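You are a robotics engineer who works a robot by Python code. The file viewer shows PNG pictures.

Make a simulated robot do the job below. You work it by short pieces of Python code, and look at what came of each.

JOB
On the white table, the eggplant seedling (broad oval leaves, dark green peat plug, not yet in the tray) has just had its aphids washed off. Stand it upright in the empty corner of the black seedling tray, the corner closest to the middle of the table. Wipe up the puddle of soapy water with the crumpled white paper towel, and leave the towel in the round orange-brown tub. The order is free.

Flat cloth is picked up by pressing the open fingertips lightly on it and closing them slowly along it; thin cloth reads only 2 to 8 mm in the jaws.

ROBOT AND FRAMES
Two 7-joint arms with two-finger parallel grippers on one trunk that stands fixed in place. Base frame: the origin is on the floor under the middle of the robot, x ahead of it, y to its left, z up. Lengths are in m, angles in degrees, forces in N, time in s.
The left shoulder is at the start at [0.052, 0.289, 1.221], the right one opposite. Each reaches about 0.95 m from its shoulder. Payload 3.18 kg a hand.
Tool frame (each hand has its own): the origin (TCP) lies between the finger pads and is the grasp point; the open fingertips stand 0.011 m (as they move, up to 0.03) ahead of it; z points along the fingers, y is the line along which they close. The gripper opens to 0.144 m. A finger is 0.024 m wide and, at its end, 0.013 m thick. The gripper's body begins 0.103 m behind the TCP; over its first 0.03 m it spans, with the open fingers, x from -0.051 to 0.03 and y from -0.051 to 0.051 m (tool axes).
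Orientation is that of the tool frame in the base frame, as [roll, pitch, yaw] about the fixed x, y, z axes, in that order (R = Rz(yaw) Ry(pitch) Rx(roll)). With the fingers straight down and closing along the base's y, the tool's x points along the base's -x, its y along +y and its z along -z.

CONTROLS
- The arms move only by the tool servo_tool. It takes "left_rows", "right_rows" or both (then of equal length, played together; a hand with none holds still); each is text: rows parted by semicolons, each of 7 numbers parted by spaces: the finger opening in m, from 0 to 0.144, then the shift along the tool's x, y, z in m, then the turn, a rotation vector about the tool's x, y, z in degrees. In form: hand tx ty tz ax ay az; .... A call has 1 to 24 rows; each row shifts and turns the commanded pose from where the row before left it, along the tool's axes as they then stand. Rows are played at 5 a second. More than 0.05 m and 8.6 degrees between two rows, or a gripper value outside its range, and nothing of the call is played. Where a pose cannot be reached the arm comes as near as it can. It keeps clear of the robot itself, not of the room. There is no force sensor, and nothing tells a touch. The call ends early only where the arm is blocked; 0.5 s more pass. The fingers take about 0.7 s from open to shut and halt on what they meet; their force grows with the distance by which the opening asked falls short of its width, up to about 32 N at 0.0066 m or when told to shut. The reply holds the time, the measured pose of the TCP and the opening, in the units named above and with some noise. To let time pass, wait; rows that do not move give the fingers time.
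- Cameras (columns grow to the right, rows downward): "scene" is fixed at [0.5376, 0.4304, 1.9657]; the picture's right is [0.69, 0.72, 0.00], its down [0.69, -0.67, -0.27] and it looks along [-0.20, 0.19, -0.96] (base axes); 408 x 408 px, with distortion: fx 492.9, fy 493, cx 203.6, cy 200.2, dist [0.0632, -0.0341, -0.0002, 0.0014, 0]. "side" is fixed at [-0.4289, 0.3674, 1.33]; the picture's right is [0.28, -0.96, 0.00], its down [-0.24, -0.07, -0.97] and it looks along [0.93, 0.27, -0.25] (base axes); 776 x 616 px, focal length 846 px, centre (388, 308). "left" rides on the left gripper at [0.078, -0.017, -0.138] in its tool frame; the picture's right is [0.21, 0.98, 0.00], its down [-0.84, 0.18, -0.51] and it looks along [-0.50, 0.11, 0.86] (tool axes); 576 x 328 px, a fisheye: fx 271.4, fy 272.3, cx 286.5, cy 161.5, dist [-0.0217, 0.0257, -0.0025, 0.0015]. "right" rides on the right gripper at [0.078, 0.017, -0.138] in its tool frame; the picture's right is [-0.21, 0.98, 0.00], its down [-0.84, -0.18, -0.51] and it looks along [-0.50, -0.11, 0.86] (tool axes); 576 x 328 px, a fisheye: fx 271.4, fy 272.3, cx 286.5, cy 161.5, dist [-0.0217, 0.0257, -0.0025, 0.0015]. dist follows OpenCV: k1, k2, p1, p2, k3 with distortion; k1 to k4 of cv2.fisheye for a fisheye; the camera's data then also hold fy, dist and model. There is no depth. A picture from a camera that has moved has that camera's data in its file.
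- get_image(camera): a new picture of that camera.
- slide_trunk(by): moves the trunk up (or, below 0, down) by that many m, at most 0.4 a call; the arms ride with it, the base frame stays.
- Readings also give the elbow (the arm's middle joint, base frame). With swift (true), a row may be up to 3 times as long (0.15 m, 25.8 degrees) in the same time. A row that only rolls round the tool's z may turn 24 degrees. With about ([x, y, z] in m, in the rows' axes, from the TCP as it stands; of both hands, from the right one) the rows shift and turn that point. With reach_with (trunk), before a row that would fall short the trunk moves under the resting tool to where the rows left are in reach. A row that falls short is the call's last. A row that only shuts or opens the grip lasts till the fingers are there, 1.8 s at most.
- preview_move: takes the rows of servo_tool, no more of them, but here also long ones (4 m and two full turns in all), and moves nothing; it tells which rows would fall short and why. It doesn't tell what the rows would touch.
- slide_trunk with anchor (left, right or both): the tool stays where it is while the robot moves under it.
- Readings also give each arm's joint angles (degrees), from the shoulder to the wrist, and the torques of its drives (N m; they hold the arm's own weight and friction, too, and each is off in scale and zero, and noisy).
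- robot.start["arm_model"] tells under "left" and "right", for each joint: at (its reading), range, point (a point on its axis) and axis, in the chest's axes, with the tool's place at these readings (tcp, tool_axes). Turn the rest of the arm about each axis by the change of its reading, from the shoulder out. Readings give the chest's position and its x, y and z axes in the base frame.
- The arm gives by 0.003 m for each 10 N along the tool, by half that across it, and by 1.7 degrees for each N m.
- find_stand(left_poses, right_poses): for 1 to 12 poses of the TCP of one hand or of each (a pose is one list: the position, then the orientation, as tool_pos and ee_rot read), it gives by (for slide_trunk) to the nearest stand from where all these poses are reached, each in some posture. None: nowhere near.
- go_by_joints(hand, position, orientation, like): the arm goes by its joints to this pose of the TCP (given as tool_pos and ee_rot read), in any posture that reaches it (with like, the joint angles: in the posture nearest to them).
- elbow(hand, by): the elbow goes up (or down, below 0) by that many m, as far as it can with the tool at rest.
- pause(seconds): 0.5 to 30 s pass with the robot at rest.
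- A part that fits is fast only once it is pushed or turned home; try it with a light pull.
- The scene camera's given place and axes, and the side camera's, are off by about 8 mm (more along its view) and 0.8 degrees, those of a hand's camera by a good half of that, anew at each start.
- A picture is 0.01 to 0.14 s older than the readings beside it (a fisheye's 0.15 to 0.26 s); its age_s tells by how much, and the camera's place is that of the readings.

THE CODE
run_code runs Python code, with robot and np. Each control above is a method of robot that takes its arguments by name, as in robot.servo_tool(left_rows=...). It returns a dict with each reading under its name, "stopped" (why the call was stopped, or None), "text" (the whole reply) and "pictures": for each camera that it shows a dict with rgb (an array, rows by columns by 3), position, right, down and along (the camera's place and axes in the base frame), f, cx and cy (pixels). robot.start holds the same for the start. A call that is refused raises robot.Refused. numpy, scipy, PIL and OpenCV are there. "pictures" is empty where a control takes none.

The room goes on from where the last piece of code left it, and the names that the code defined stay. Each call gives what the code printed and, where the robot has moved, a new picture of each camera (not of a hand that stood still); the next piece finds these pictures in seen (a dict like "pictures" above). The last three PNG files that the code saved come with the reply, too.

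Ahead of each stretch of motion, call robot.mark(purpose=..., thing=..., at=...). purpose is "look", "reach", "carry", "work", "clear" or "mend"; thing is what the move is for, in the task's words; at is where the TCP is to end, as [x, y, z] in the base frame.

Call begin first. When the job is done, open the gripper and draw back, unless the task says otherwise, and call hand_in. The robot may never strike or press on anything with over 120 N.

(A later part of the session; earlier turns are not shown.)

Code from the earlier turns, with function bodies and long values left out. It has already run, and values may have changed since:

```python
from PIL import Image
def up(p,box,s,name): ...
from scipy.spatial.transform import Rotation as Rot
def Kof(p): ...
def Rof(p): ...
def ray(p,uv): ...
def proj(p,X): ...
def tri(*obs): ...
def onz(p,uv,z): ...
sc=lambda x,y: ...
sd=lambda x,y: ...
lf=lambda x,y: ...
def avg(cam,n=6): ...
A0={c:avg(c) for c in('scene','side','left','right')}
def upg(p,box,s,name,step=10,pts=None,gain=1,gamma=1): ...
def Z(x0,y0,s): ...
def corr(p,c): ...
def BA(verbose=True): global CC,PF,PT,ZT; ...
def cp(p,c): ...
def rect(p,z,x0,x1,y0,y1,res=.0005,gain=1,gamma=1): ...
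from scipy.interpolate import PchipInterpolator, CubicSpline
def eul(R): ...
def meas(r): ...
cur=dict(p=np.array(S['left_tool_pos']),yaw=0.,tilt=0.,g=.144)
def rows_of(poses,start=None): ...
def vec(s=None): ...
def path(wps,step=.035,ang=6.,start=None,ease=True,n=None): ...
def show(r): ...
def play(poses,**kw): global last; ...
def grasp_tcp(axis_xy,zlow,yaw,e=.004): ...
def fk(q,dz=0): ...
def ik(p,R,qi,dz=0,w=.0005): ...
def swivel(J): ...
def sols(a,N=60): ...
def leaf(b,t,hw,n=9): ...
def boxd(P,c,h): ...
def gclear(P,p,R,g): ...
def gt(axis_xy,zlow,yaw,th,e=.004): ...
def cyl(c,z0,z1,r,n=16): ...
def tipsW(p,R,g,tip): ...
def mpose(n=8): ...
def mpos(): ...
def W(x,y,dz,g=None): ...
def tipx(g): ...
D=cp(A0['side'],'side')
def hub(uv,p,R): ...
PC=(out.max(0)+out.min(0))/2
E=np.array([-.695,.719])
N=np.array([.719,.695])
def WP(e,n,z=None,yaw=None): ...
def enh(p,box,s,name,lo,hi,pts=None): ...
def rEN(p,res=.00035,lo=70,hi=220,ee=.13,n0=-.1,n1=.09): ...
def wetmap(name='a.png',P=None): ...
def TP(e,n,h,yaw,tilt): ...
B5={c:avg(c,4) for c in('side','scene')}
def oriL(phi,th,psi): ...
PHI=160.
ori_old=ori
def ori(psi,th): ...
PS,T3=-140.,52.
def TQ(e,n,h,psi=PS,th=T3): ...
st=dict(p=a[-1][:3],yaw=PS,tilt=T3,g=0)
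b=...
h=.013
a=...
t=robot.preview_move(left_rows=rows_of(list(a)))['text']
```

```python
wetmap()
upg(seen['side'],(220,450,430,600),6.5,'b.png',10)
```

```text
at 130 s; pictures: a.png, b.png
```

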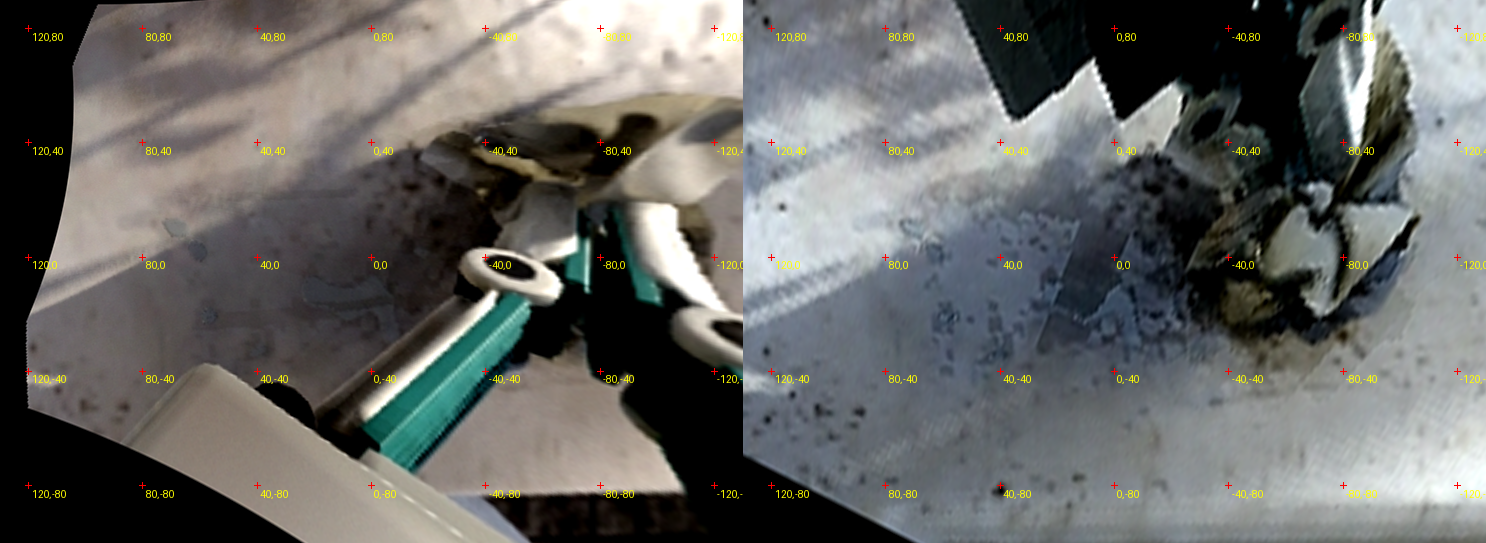

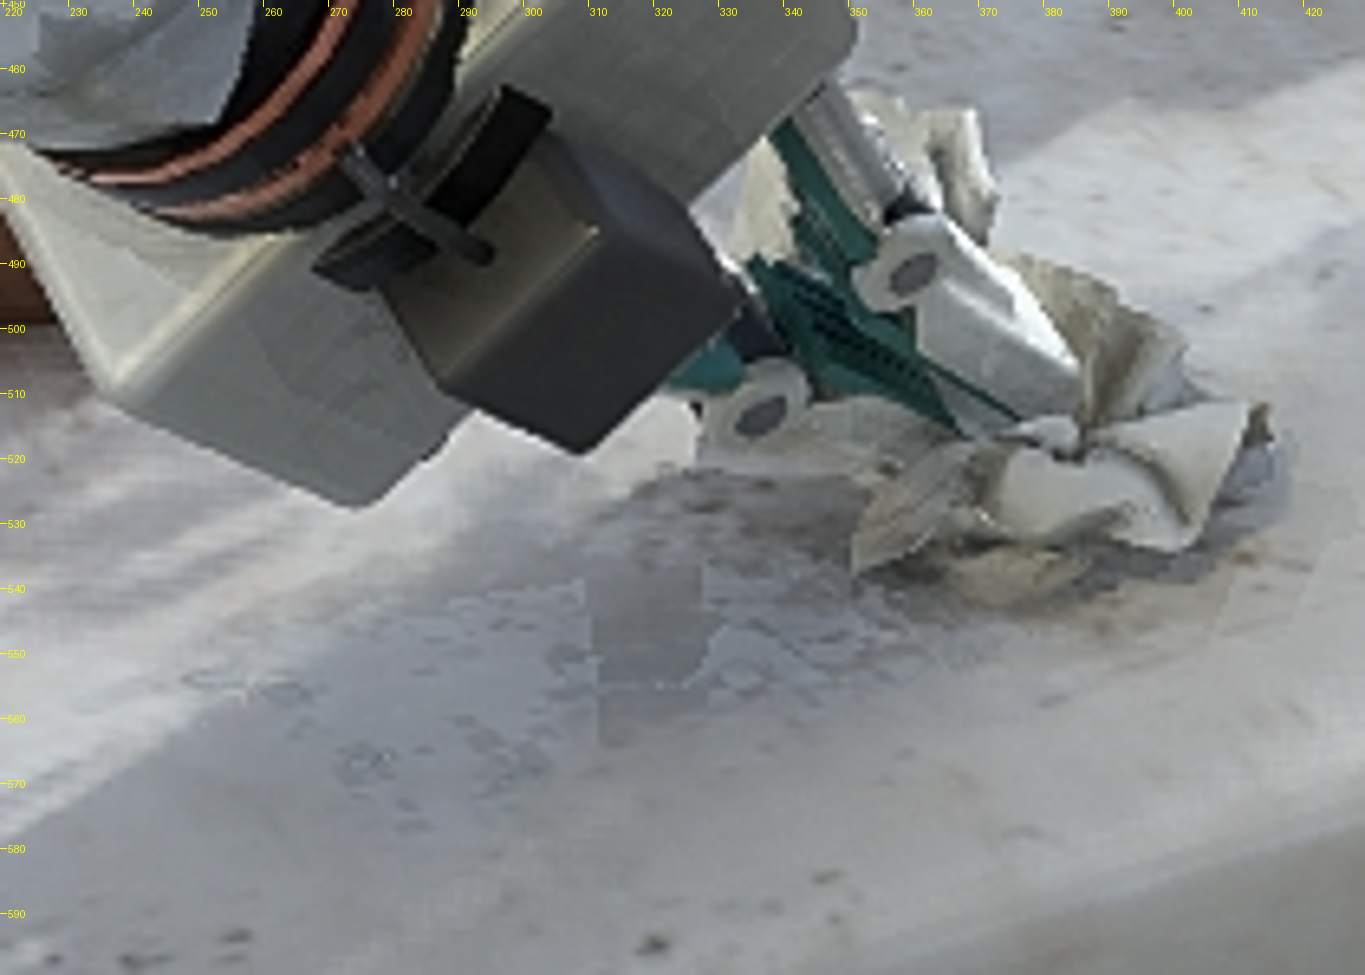

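```python
a=path([TQ(-.056,.02,.04,PS,48),TQ(-.03,.075,.088,PS+4,28),TQ(.005,.135,.105,PS+8,10)],step=.028,ang=6.5)
print(a[-1],len(a))
t=robot.preview_move(left_rows=rows_of(list(a)+[[.399,.806,1.0,PS+8,0,0],[.399,.806,.95,PS+8,0,0]]))['text'];print(t)
if 'every row' in t:
    robot.mark(purpose='carry',thing='paper towel',at=[.399,.806,.955])
    r=play(a)
    B6={c:avg(c,3) for c in('side','scene','left')}
    ims=[rEN(cp(B6['scene'],'scene'),lo=90,hi=230),rEN(cp(B6['side'],'side'),lo=90,hi=220),rEN(cp(B6['left'],'left'),lo=60,hi=230),rEN(cp(B5['side'],'side'),lo=90,hi=220)]
    w,hh=ims[0].size;im=Image.new('RGB',(2*w,2*hh));[im.paste(i,(w*(k%2),hh*(k//2))) for k,i in enumerate(ims)];im.save('a.png')
    enh(B6['side'],(220,480,430,600),6.5,'b.png',100,220)
```

```text
[   0.36977273    0.74062757    1.0322151  -132.           10.            0.        ] 10
every row is in reach
{'stopped': None, 'time_s': 132.2, 'left_tool_pos': [0.3703, 0.7395, 1.0314], 'left_ee_rot': [170.5, -3.8, 48.3], 'left_finger_gap': 0.0021, 'left_joint angles': [122.4, 19.4, 105.4, 88.3, 41.1, 86.4, -77.2], 'left_joint torques': [13.82, -8.36, -7.98, -6.06, 0.33, 0.06, 0.12], 'left_elbow': [0.3406, 0.4369, 1.3909], 'chest position': [0.0305, 0.0002, 1.2211]}
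err mm [ 0.5 -1.1 -0.8] deg [-0.09 -0.21 -0.02]
at 132 s; pictures: scene, left, side, a.png, b.png
```

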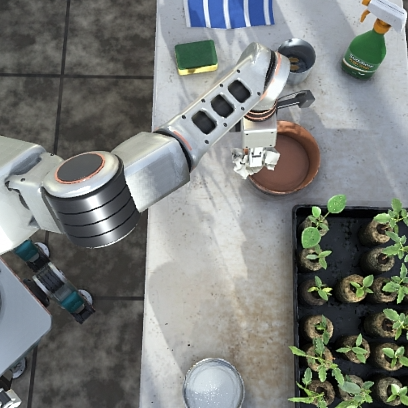

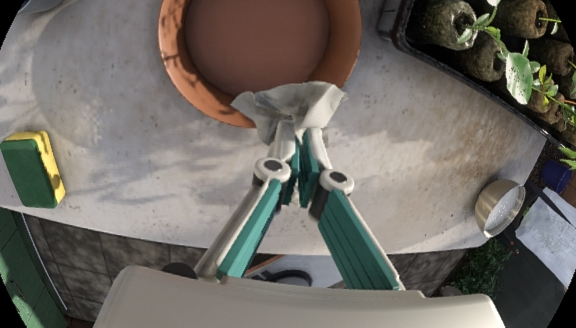

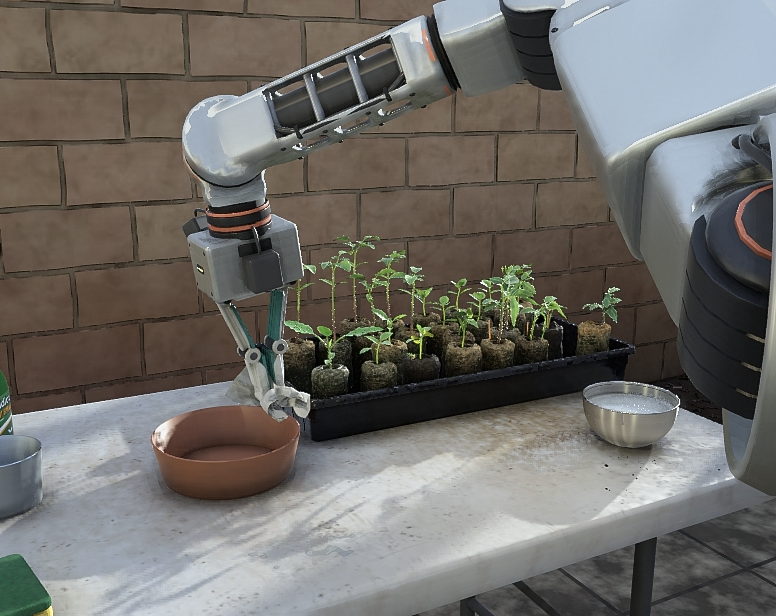

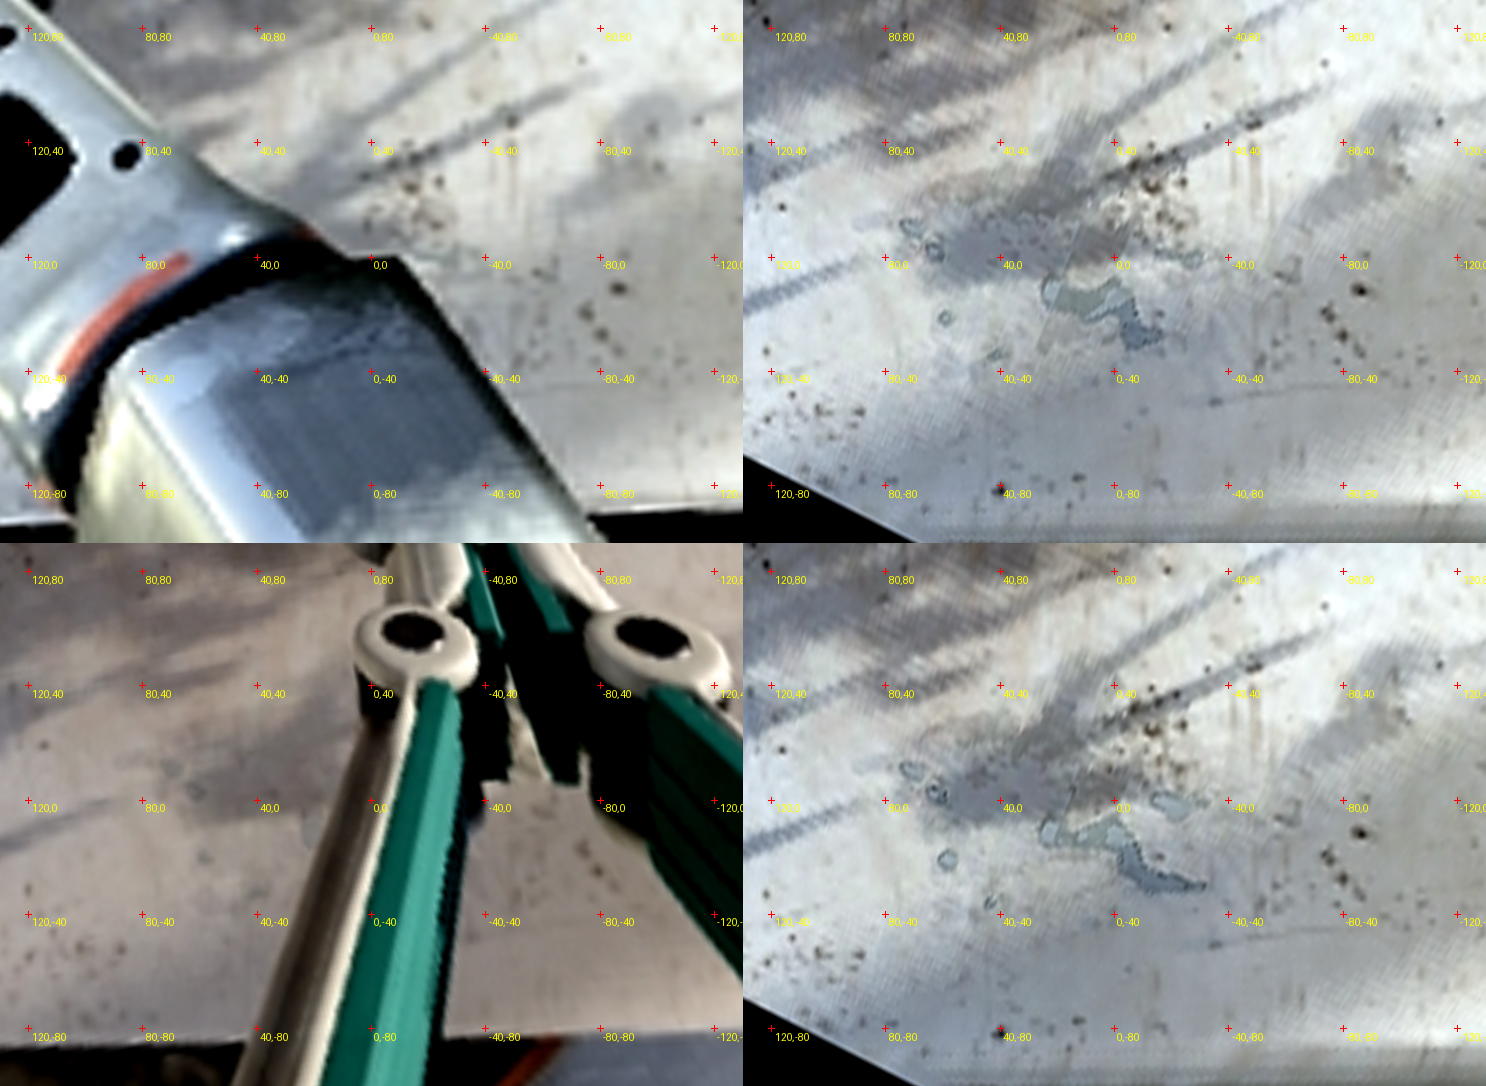

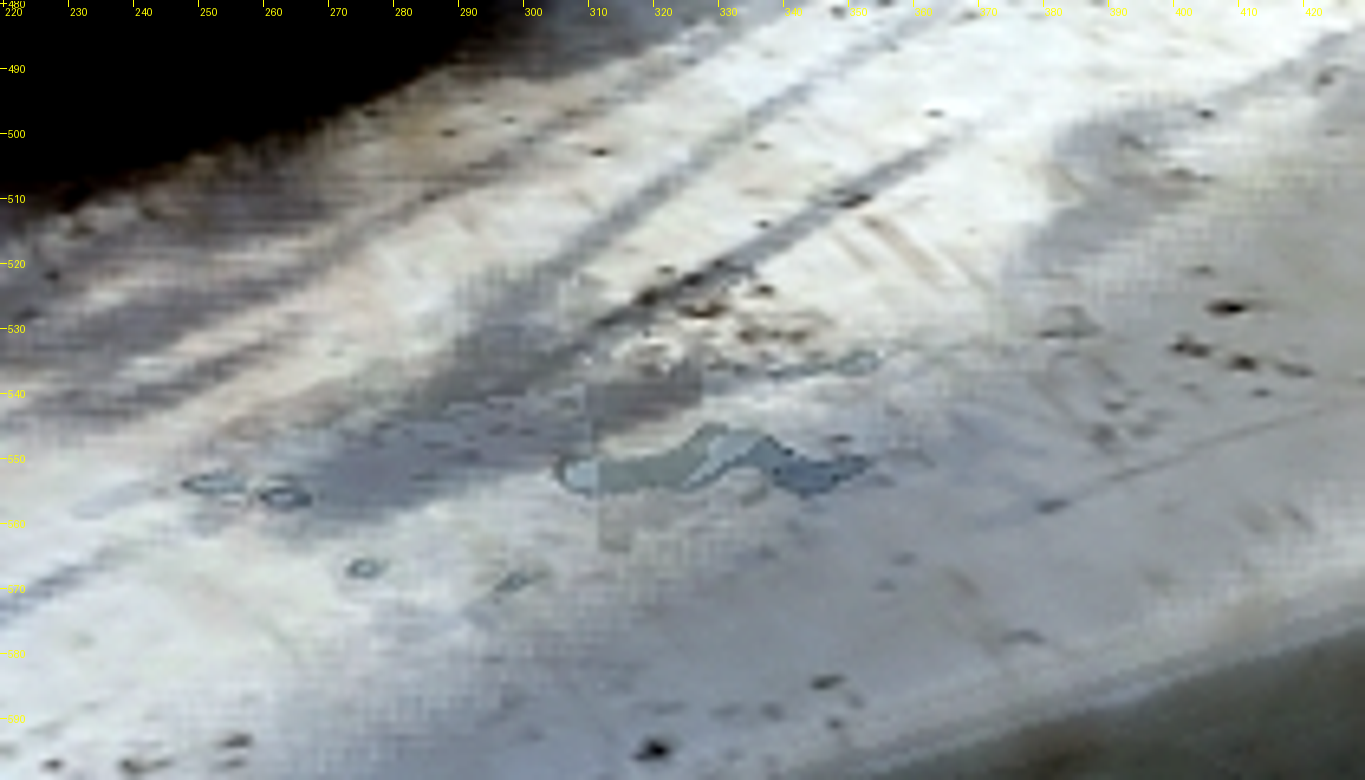

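```python
upg(B6['left'],(205,60,385,230),6.5,'a.png',10)
upg(B6['side'],(215,330,335,435),11,'b.png',10,gamma=.8)
upg(B6['scene'],(222,130,297,195),14,'c.png',10)
```

```text
at 132 s; pictures: a.png, b.png, c.png
```

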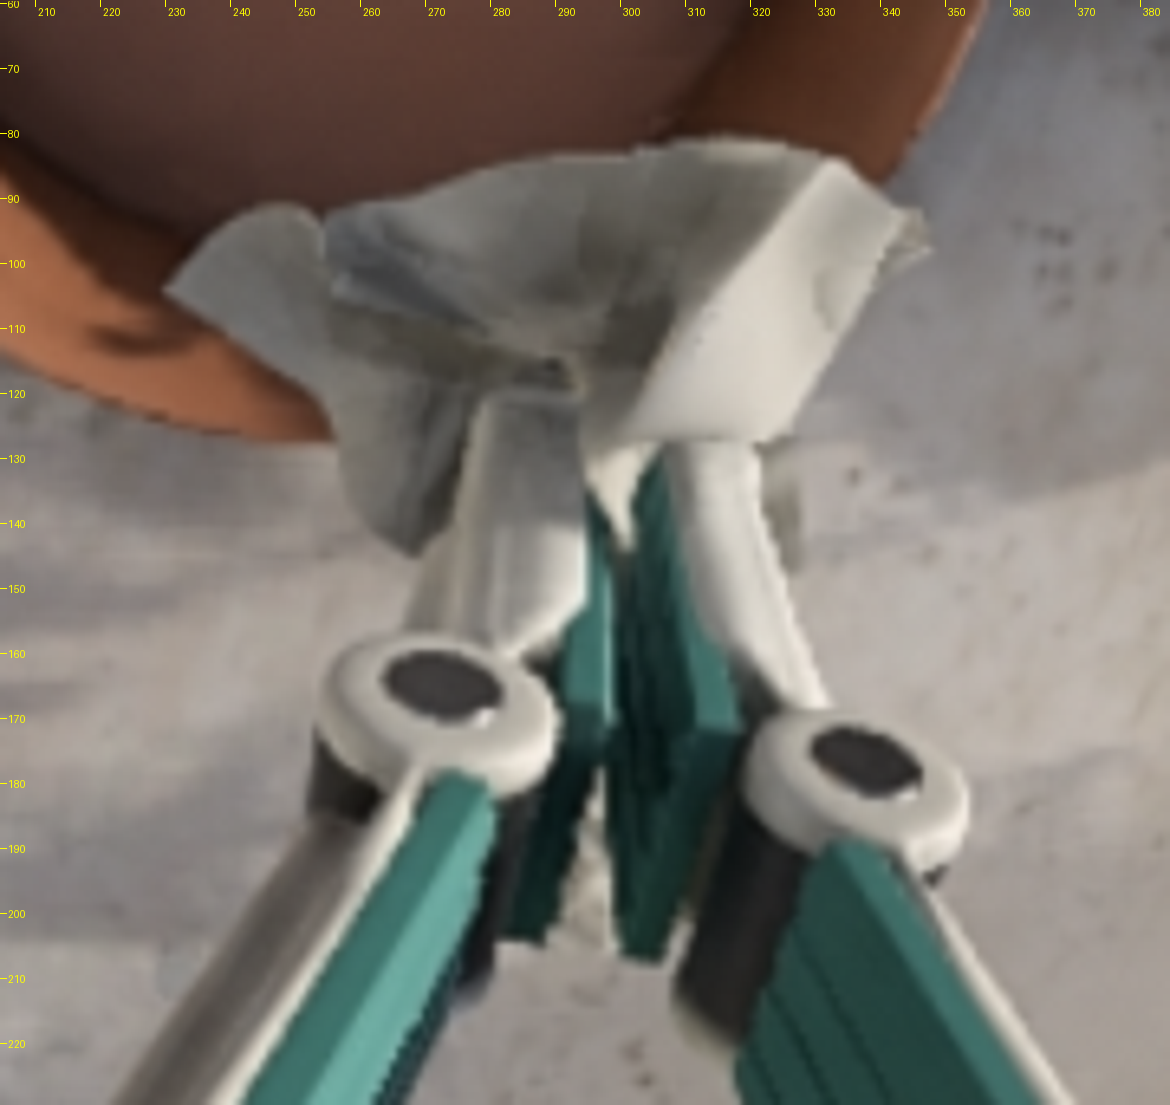

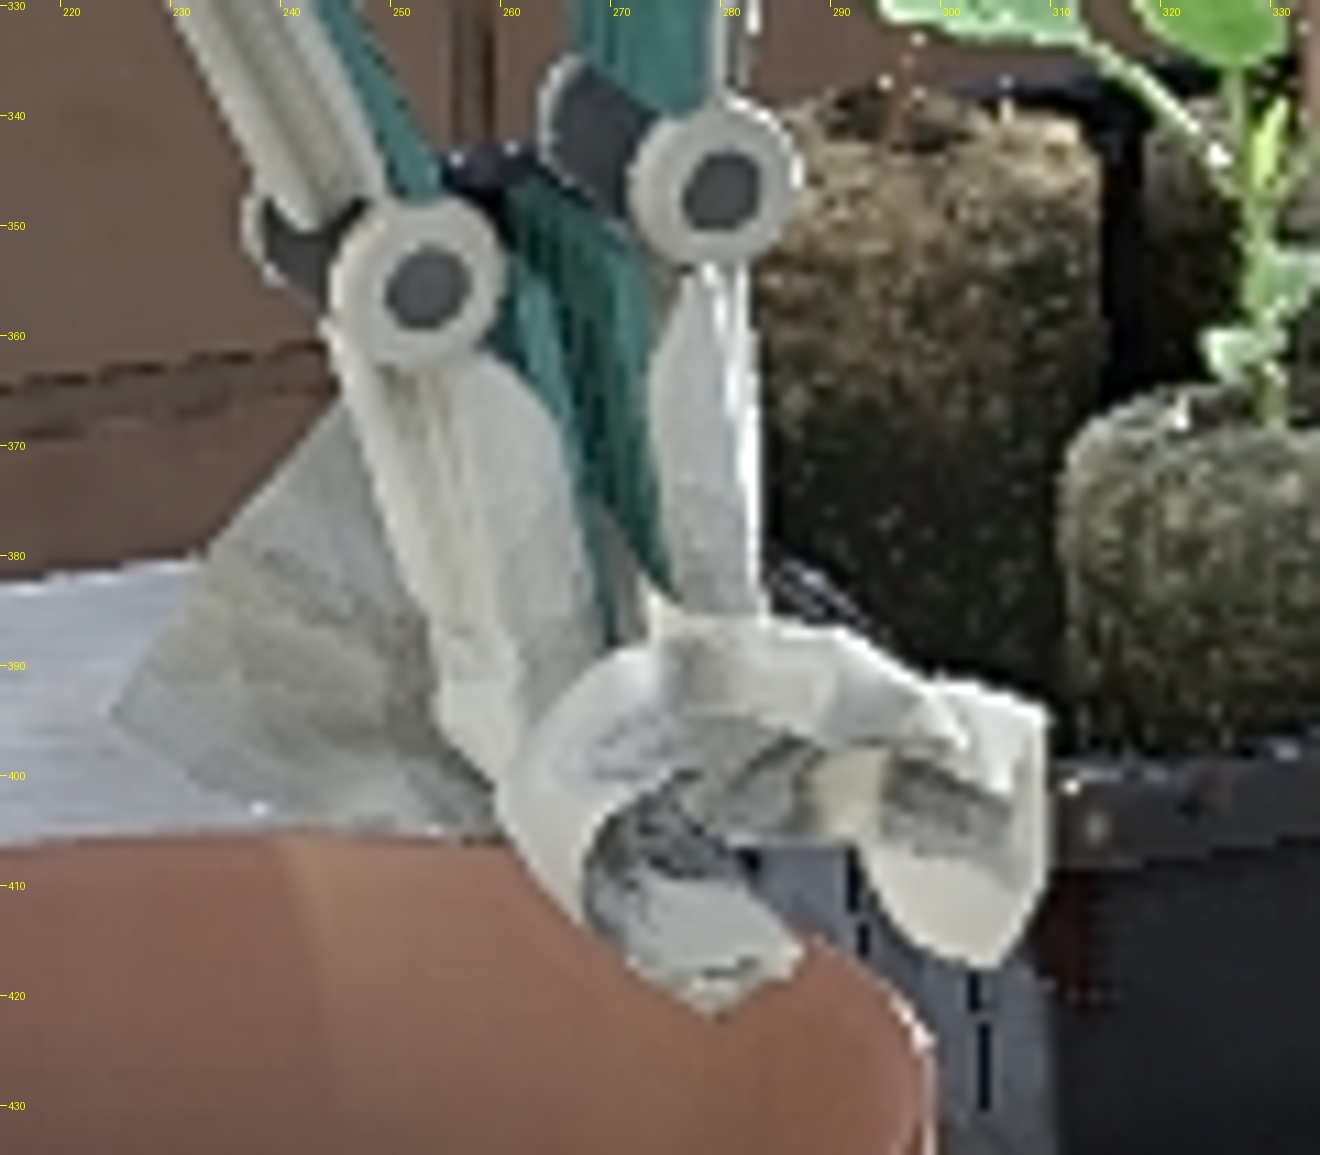

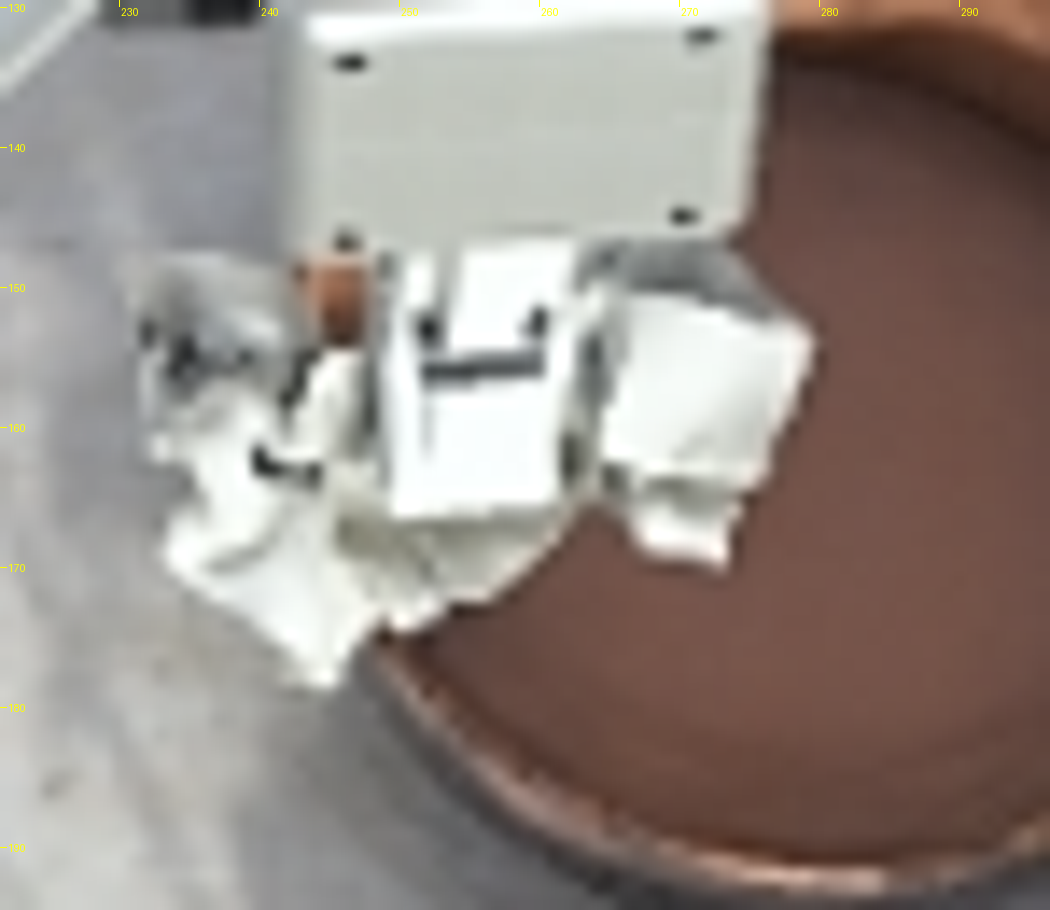

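```python
def oriG(psi,lx,ly): return Rot.from_rotvec(np.radians([-ly,lx,0])).as_matrix()@ori_old(psi,0)
def lean(phi,th): return th*np.cos(np.radians(phi)),th*np.sin(np.radians(phi))
curG=np.r_[cur['p'],cur['yaw'],lean(PHI,cur['tilt']),0.]
print(np.abs(oriG(*curG[3:6])-ori(cur['yaw'],cur['tilt'])).max())
def rowsG(poses,s=None):
    s=curG if s is None else s;p,R=s[:3],oriG(*s[3:6]);o=[]
    for q in poses:
        q=np.array(q);R2=oriG(*q[3:6]);t=R.T@(q[:3]-p);a=Rot.from_matrix(R.T@R2).as_rotvec(degrees=True)
        o.append('%.4f %.5f %.5f %.5f %.3f %.3f %.3f'%(q[6],*t,*a));p,R=q[:3],R2
    return '; '.join(o)
def pathG(wps,step=.03,ang=6.5,s=None,ease=True,n=None):
    W=np.array([curG if s is None else s]+[np.r_[w] for w in wps],float)
    cost=lambda d:np.maximum(np.linalg.norm(d[:,:3],axis=1)/step,np.linalg.norm(d[:,3:6],axis=1)/ang)
    u=np.r_[0,np.cumsum(np.maximum(cost(np.diff(W,axis=0)),1e-3))]
    f=PchipInterpolator(u,W);ss=np.linspace(0,u[-1],600);c=np.r_[0,np.cumsum(np.maximum(cost(np.diff(f(ss),axis=0)),1e-6))]
    n=n or int(np.ceil(c[-1]))+(2 if ease else 0);w=np.ones(n)
    if ease and n>=4: w[0]=.5;w[-1]=.35;w[-2]=.7
    return f(np.interp(np.cumsum(w)/w.sum()*c[-1],c,ss))
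def playG(poses):
    global curG,last
    last=robot.servo_tool(left_rows=rowsG(poses));curG=np.array(poses[-1],float);show(last)
    p,R=meas(last);print('err mm',((p-curG[:3])*1000).round(1),Rot.from_matrix(R@oriG(*curG[3:6]).T).as_rotvec(degrees=True).round(2))
def TG_(xy,h,psi,phi,th,g=0.):
    l=lean(phi,th);R=oriG(psi,*l);return np.r_[np.r_[xy,ZT+h]-.0237*R[:,2],psi,l,g]
d9=Z(215,330,11);s7=Z(222,130,14);pc,Rc=curG[:3],oriG(*curG[3:6]);C=cp(A0['scene'],'scene')
for a_,b_ in[((985,965),(322,685)),((1047,715),(322,685)),((1047,715),(170,550)),((985,965),(170,550)),((715,1015),(150,330)),((715,1015),(165,430)),((800,950),(400,620))]:
    X,e=tri((D,d9(*a_)),(C,s7(*b_)));print(a_,b_,((X-pc)@Rc).round(3),e)
SC=PC+.004*E-.019*N;print(SC)
for psi,phi,th in[(-158,202,45),(-160,195,50),(-165,195,50),(-170,195,50),(-160,188,55),(-170,200,45)]:
    xy=SC-.025*np.array(lean(phi,1))
    ps=[TG_(xy+[.03,.03],.08,(psi-132)/2,phi-10,th*.6),TG_(xy,.05,psi,phi,th),TG_(xy,.014,psi,phi,th),TG_(xy+[.005,-.025],.014,psi,phi,th),TG_(xy+[-.02,.06],.014,psi,phi,th)]
    print(psi,phi,th,robot.preview_move(left_rows=rowsG(ps))['text'])
```

```text
1.3877787807814457e-17
(985, 965) (322, 685) [-0.021  0.026  0.049] [0.0001, 0.0001]
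(1047, 715) (322, 685) [-0.021  0.038  0.025] [0.0009, 0.0009]
(1047, 715) (170, 550) [-0.044  0.025  0.01 ] [0.0023, 0.0023]
(985, 965) (170, 550) [-0.044  0.014  0.033] [0.0031, 0.0031]
(715, 1015) (150, 330) [-0.046 -0.017  0.025] [0.0053, 0.0053]
(715, 1015) (165, 430) [-0.042 -0.009  0.032] [0.0007, 0.0007]
(800, 950) (400, 620) [-0.007  0.014  0.049] [0.0021, 0.0021]
[0.263609 0.631471]
-158 202 45 left hand would fall short: row 2, 3, 4, 5 (row 2: joint 7 at its end (1 is at the shoulder); short by 0.012 m and 5.0 degrees; another posture of the arm reaches the last pose; with reach_with the robot looks for a place from which the rows are in reach)
-160 195 50 left hand would fall short: row 2, 3, 4, 5 (row 2: joint 7 at its end (1 is at the shoulder); short by 0.017 m and 7.0 degrees; another posture of the arm reaches the last pose; with reach_with the robot looks for a place from which the rows are in reach)
-165 195 50 left hand would fall short: row 2, 3, 4, 5 (row 2: joint 7 at its end (1 is at the shoulder); short by 0.021 m and 10.0 degrees; another posture of the arm reaches the last pose; with reach_with the robot looks for a place from which the rows are in reach)
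-170 195 50 left hand would fall short: row 2, 3, 4, 5 (row 2: joint 1, 7 at its end (1 is at the shoulder); short by 0.024 m and 11.0 degrees; another posture of the arm reaches the last pose; with reach_with the robot looks for a place from which the rows are in reach)
-160 188 55 left hand would fall short: row 2, 3, 4, 5 (row 2: joint 1, 7 at its end (1 is at the shoulder); short by 0.015 m and 6.0 degrees; another posture of the arm reaches the last pose; with reach_with the robot looks for a place from which the rows are in reach)
-170 200 45 left hand would fall short: row 2, 3, 4, 5 (row 2: joint 7 at its end (1 is at the shoulder); short by 0.021 m and 10.0 degrees; another posture of the arm reaches the last pose; with reach_with the robot looks for a place from which the rows are in reach)
at 132 s; pictures: scene, side
```

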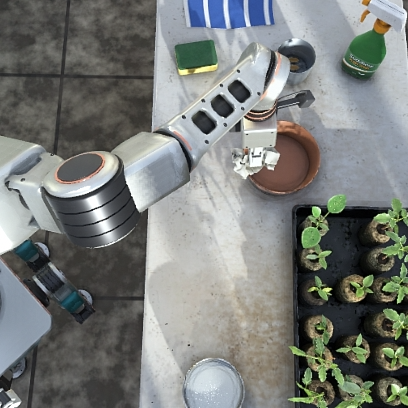

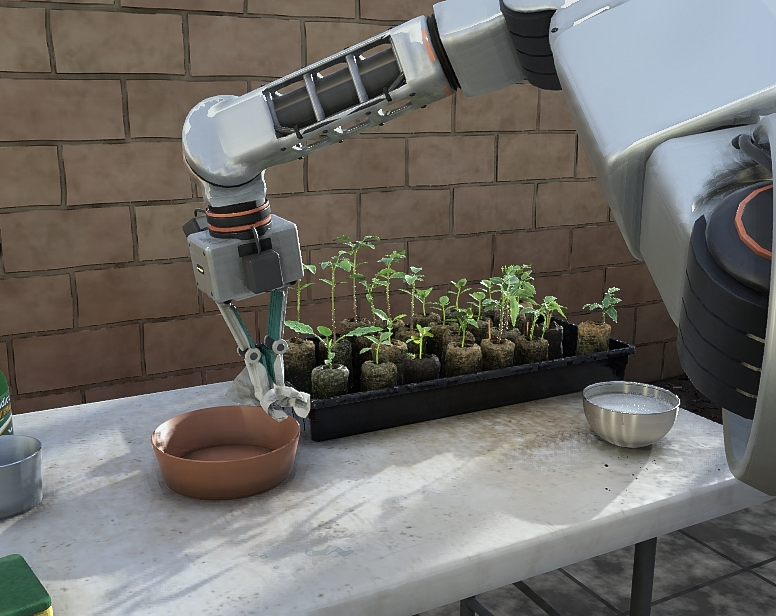

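```python
PS4,PH4,TH4=-55.,-15.,38.
R4=oriG(PS4,*lean(PH4,TH4))
bun=np.array([[-.021,.026,.049],[-.021,.038,.025],[-.044,.02,.02],[-.042,-.009,.032],[-.007,.014,.049],[-.012,.014,.0237]])
print(((bun-[0,0,.0237])@R4.T).round(3))
CO4=.02*np.array(lean(-25,1))
def BL(e,n,h): return TG_(PC+e*E+n*N-CO4,h,PS4,PH4,TH4)
a=pathG([TG_([.31,.675],.085,-95,PH4,10),TG_(BL(-.018,-.027,0)[:2]+[-.006,.008],.056,PS4-3,PH4,TH4-3),BL(-.018,-.027,.03),BL(-.018,-.027,.014)],step=.025,ang=7.5)
print(len(a))
t=robot.preview_move(left_rows=rowsG(list(a)+[BL(.03,-.011,.014),BL(.07,.005,.014),[.399,.806,1.02,-55,0,0,0]]))['text'];print(t)
if 'every row' in t:
    robot.mark(purpose='work',thing='puddle of soapy water',at=[float(v) for v in a[-1][:3]])
    playG(a)
```

```text
[[ 0.012  0.004 -0.04 ]
 [ 0.034  0.007 -0.026]
 [ 0.034 -0.023 -0.026]
 [ 0.006 -0.037 -0.023]
 [-0.003  0.007 -0.029]
 [ 0.015 -0.001 -0.011]]
16
every row is in reach
{'stopped': None, 'time_s': 136.6, 'left_tool_pos': [0.2683, 0.615, 0.9359], 'left_ee_rot': [-153.1, -28.3, 118.2], 'left_finger_gap': 0.0021, 'left_joint angles': [85.8, -12.3, 98.6, 105.7, 34.6, 85.5, 14.7], 'left_joint torques': [17.49, 0.38, -10.22, -0.91, -0.64, -0.38, 0.07], 'left_elbow': [0.4127, 0.2391, 1.1837], 'chest position': [0.033, 0.0003, 1.2204]}
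err mm [-0.8  0.2 -0.7] [0.04 0.26 0.11]
at 137 s; pictures: scene, left, side
```

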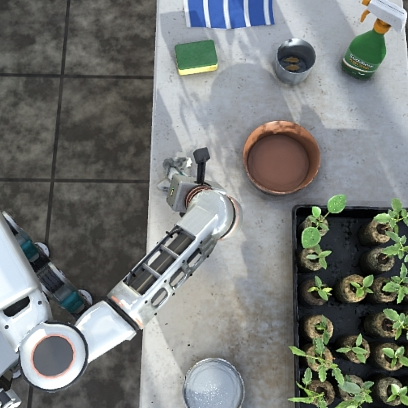

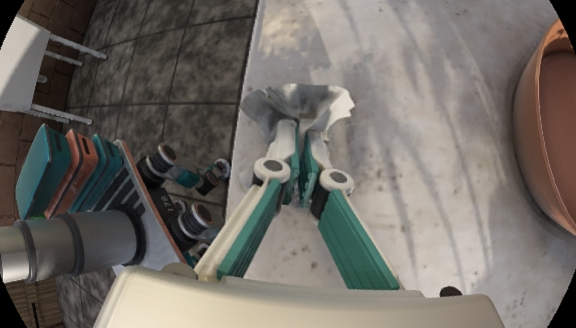

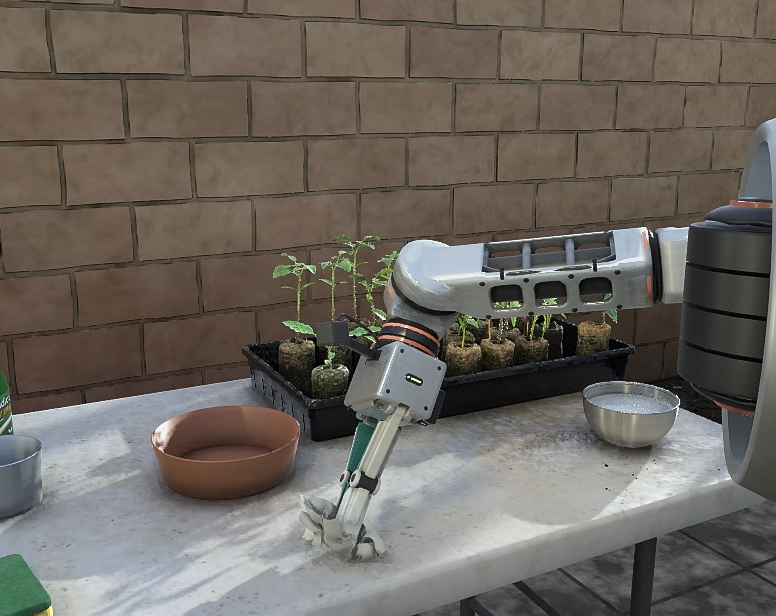

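```python
stk=[np.r_[PC+e*E+n*N,ZT] for e,n in[(.025,-.011),(.012,-.015),(0,-.014),(-.006,-.025),(-.016,-.027)]]
upg(seen['side'],(250,470,430,600),7.5,'b.png',10,proj(D,stk))
upg(seen['left'],(180,50,420,260),5.5,'c.png',10,proj(cp(seen['left'],'left'),stk))
wetmap()
```

```text
at 137 s; pictures: b.png, c.png, a.png
```

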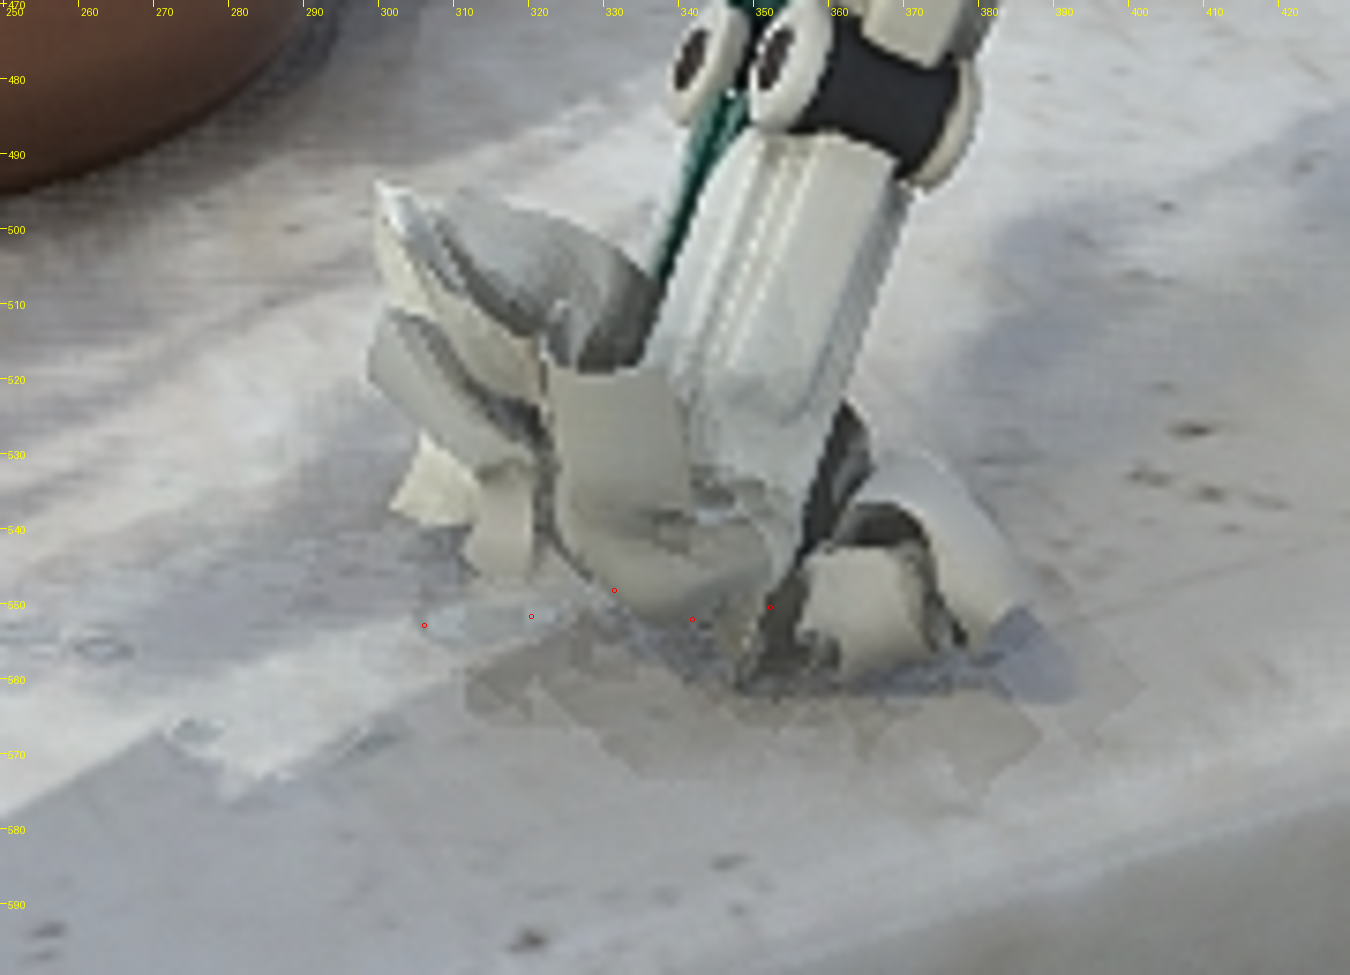

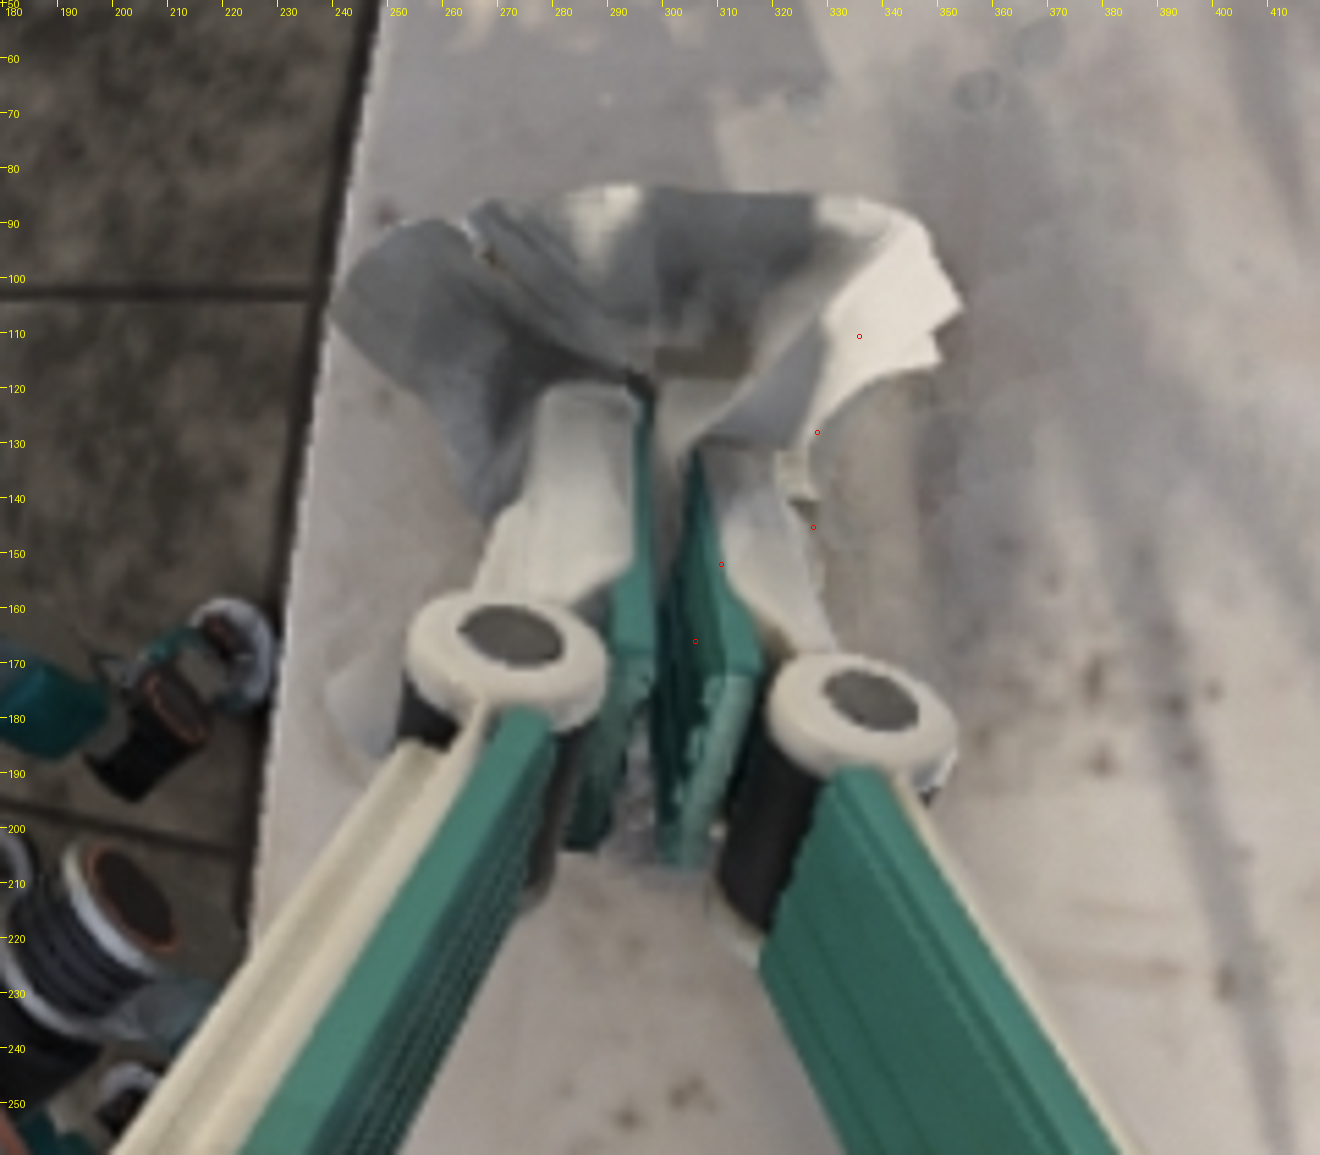

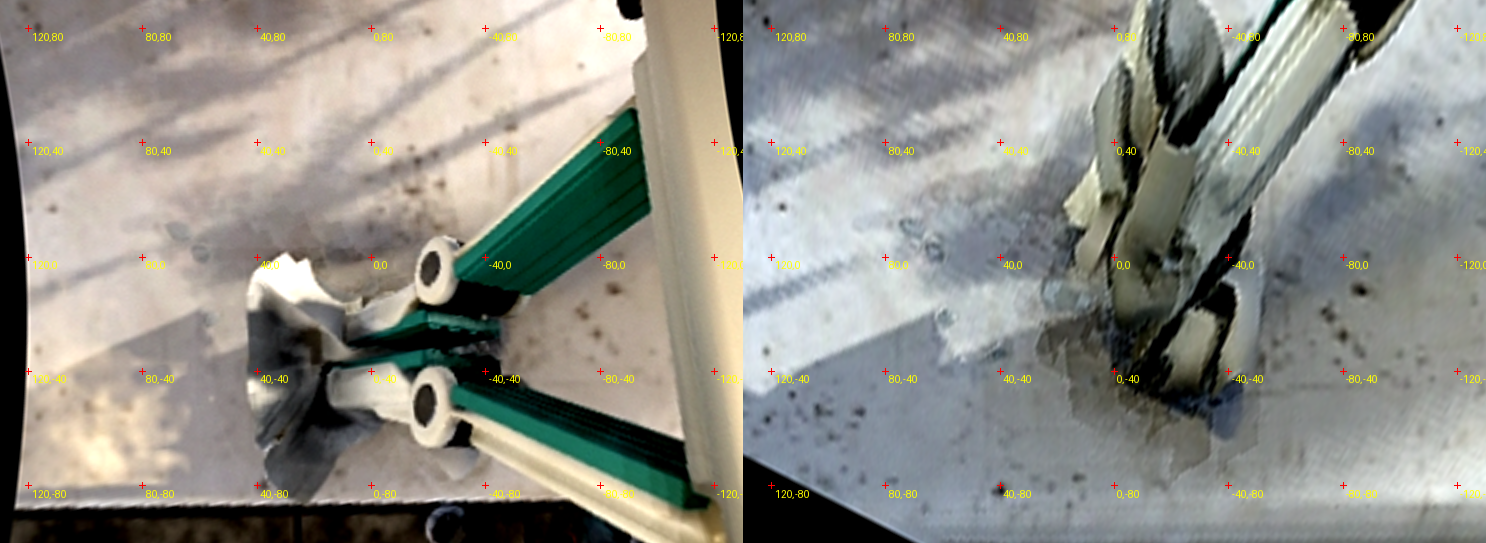

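```python
h=.0125
a=pathG([BL(-.012,-.033,h),BL(.006,-.029,h),BL(.022,-.024,h),BL(.036,-.022,h)],n=24,ease=False)
b=pathG([BL(.055,-.016,h),BL(.074,-.004,h),BL(.086,.002,h)],s=a[-1],n=14,ease=False)
c=pathG([BL(.088,.012,.035),TG_([.285,.735],.095,PS4,PH4,18),TG_([.345,.775],.11,PS4,PH4,6)],s=b[-1],step=.03)
print(len(c),b[-1])
t=robot.preview_move(left_rows=rowsG(list(a[3::4])+list(b[1::3])+list(c)))['text'];print(t)
# clearance of the gripper body to the tub rim
tubrim=np.array([[.399+.086*np.cos(t_),.806+.086*np.sin(t_),.955] for t_ in np.linspace(0,6.28,60)])
print([round(1000*gclear(tubrim,q[:3],oriG(*q[3:6]),.002)) for q in list(b[-3:])+list(c)])
```

```text
9 [  0.21768584   0.70969989   0.93505101 -55.          36.7051814   -9.83512371   0.        ]
every row is in reach
[53, 51, 49, 53, 65, 72, 66, 54, 47, 51, 56, 57]
at 140 s; pictures: scene, side
```

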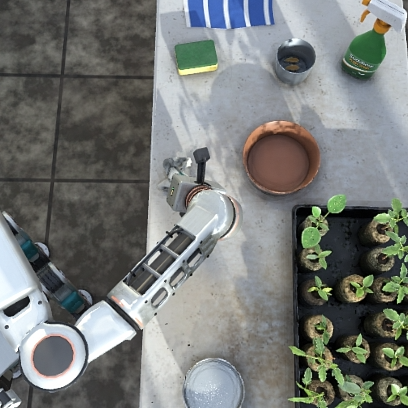

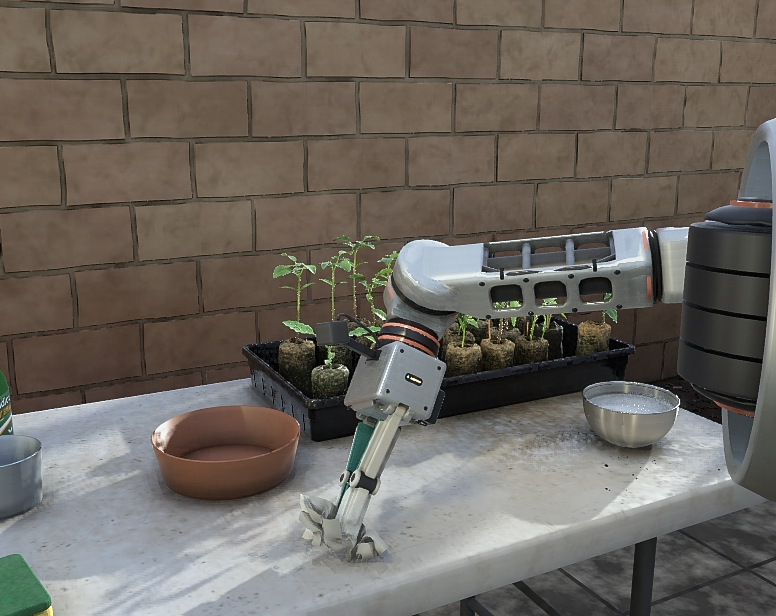

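```python
robot.mark(purpose='work',thing='puddle of soapy water',at=[float(v) for v in b[-1][:3]])
playG(a);playG(b)
B7={c_:robot.get_image(camera=c_)['pictures'][c_] for c_ in('side','left')}
ims=[rEN(cp(B7['side'],'side'),lo=90,hi=220),rEN(cp(B6['side'],'side'),lo=90,hi=220)]
w,hh=ims[0].size;im=Image.new('RGB',(2*w,hh));[im.paste(i,(w*k,0)) for k,i in enumerate(ims)];im.save('a.png')
enh(B7['side'],(200,480,410,600),6.5,'b.png',80,220)
```

```text
{'stopped': None, 'time_s': 145.5, 'left_tool_pos': [0.2358, 0.6567, 0.9348], 'left_ee_rot': [-153.1, -28.2, 118.2], 'left_finger_gap': 0.0021, 'left_joint angles': [84.9, -5.6, 98.3, 105.1, 37.9, 81.8, 10.3], 'left_joint torques': [16.05, 1.13, -10.31, -0.29, -0.66, -0.5, 0.1], 'left_elbow': [0.4182, 0.2835, 1.1763], 'chest position': [0.033, 0.0003, 1.2203]}
err mm [ 0.6 -0.4 -0.3] [-0.04  0.21  0.11]
{'stopped': None, 'time_s': 148.9, 'left_tool_pos': [0.2181, 0.7093, 0.9341], 'left_ee_rot': [-153.2, -28.3, 118.2], 'left_finger_gap': 0.0021, 'left_joint angles': [84.3, 3.0, 98.3, 98.9, 38.5, 80.2, 8.9], 'left_joint torques': [15.58, 1.81, -10.61, -0.42, -0.82, -0.4, 0.21], 'left_elbow': [0.4123, 0.3388, 1.1779], 'chest position': [0.0323, -0.0003, 1.2208]}
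err mm [ 0.4 -0.4 -1. ] [0.09 0.18 0.06]
at 149 s; pictures: scene, left, side, a.png, b.png
```

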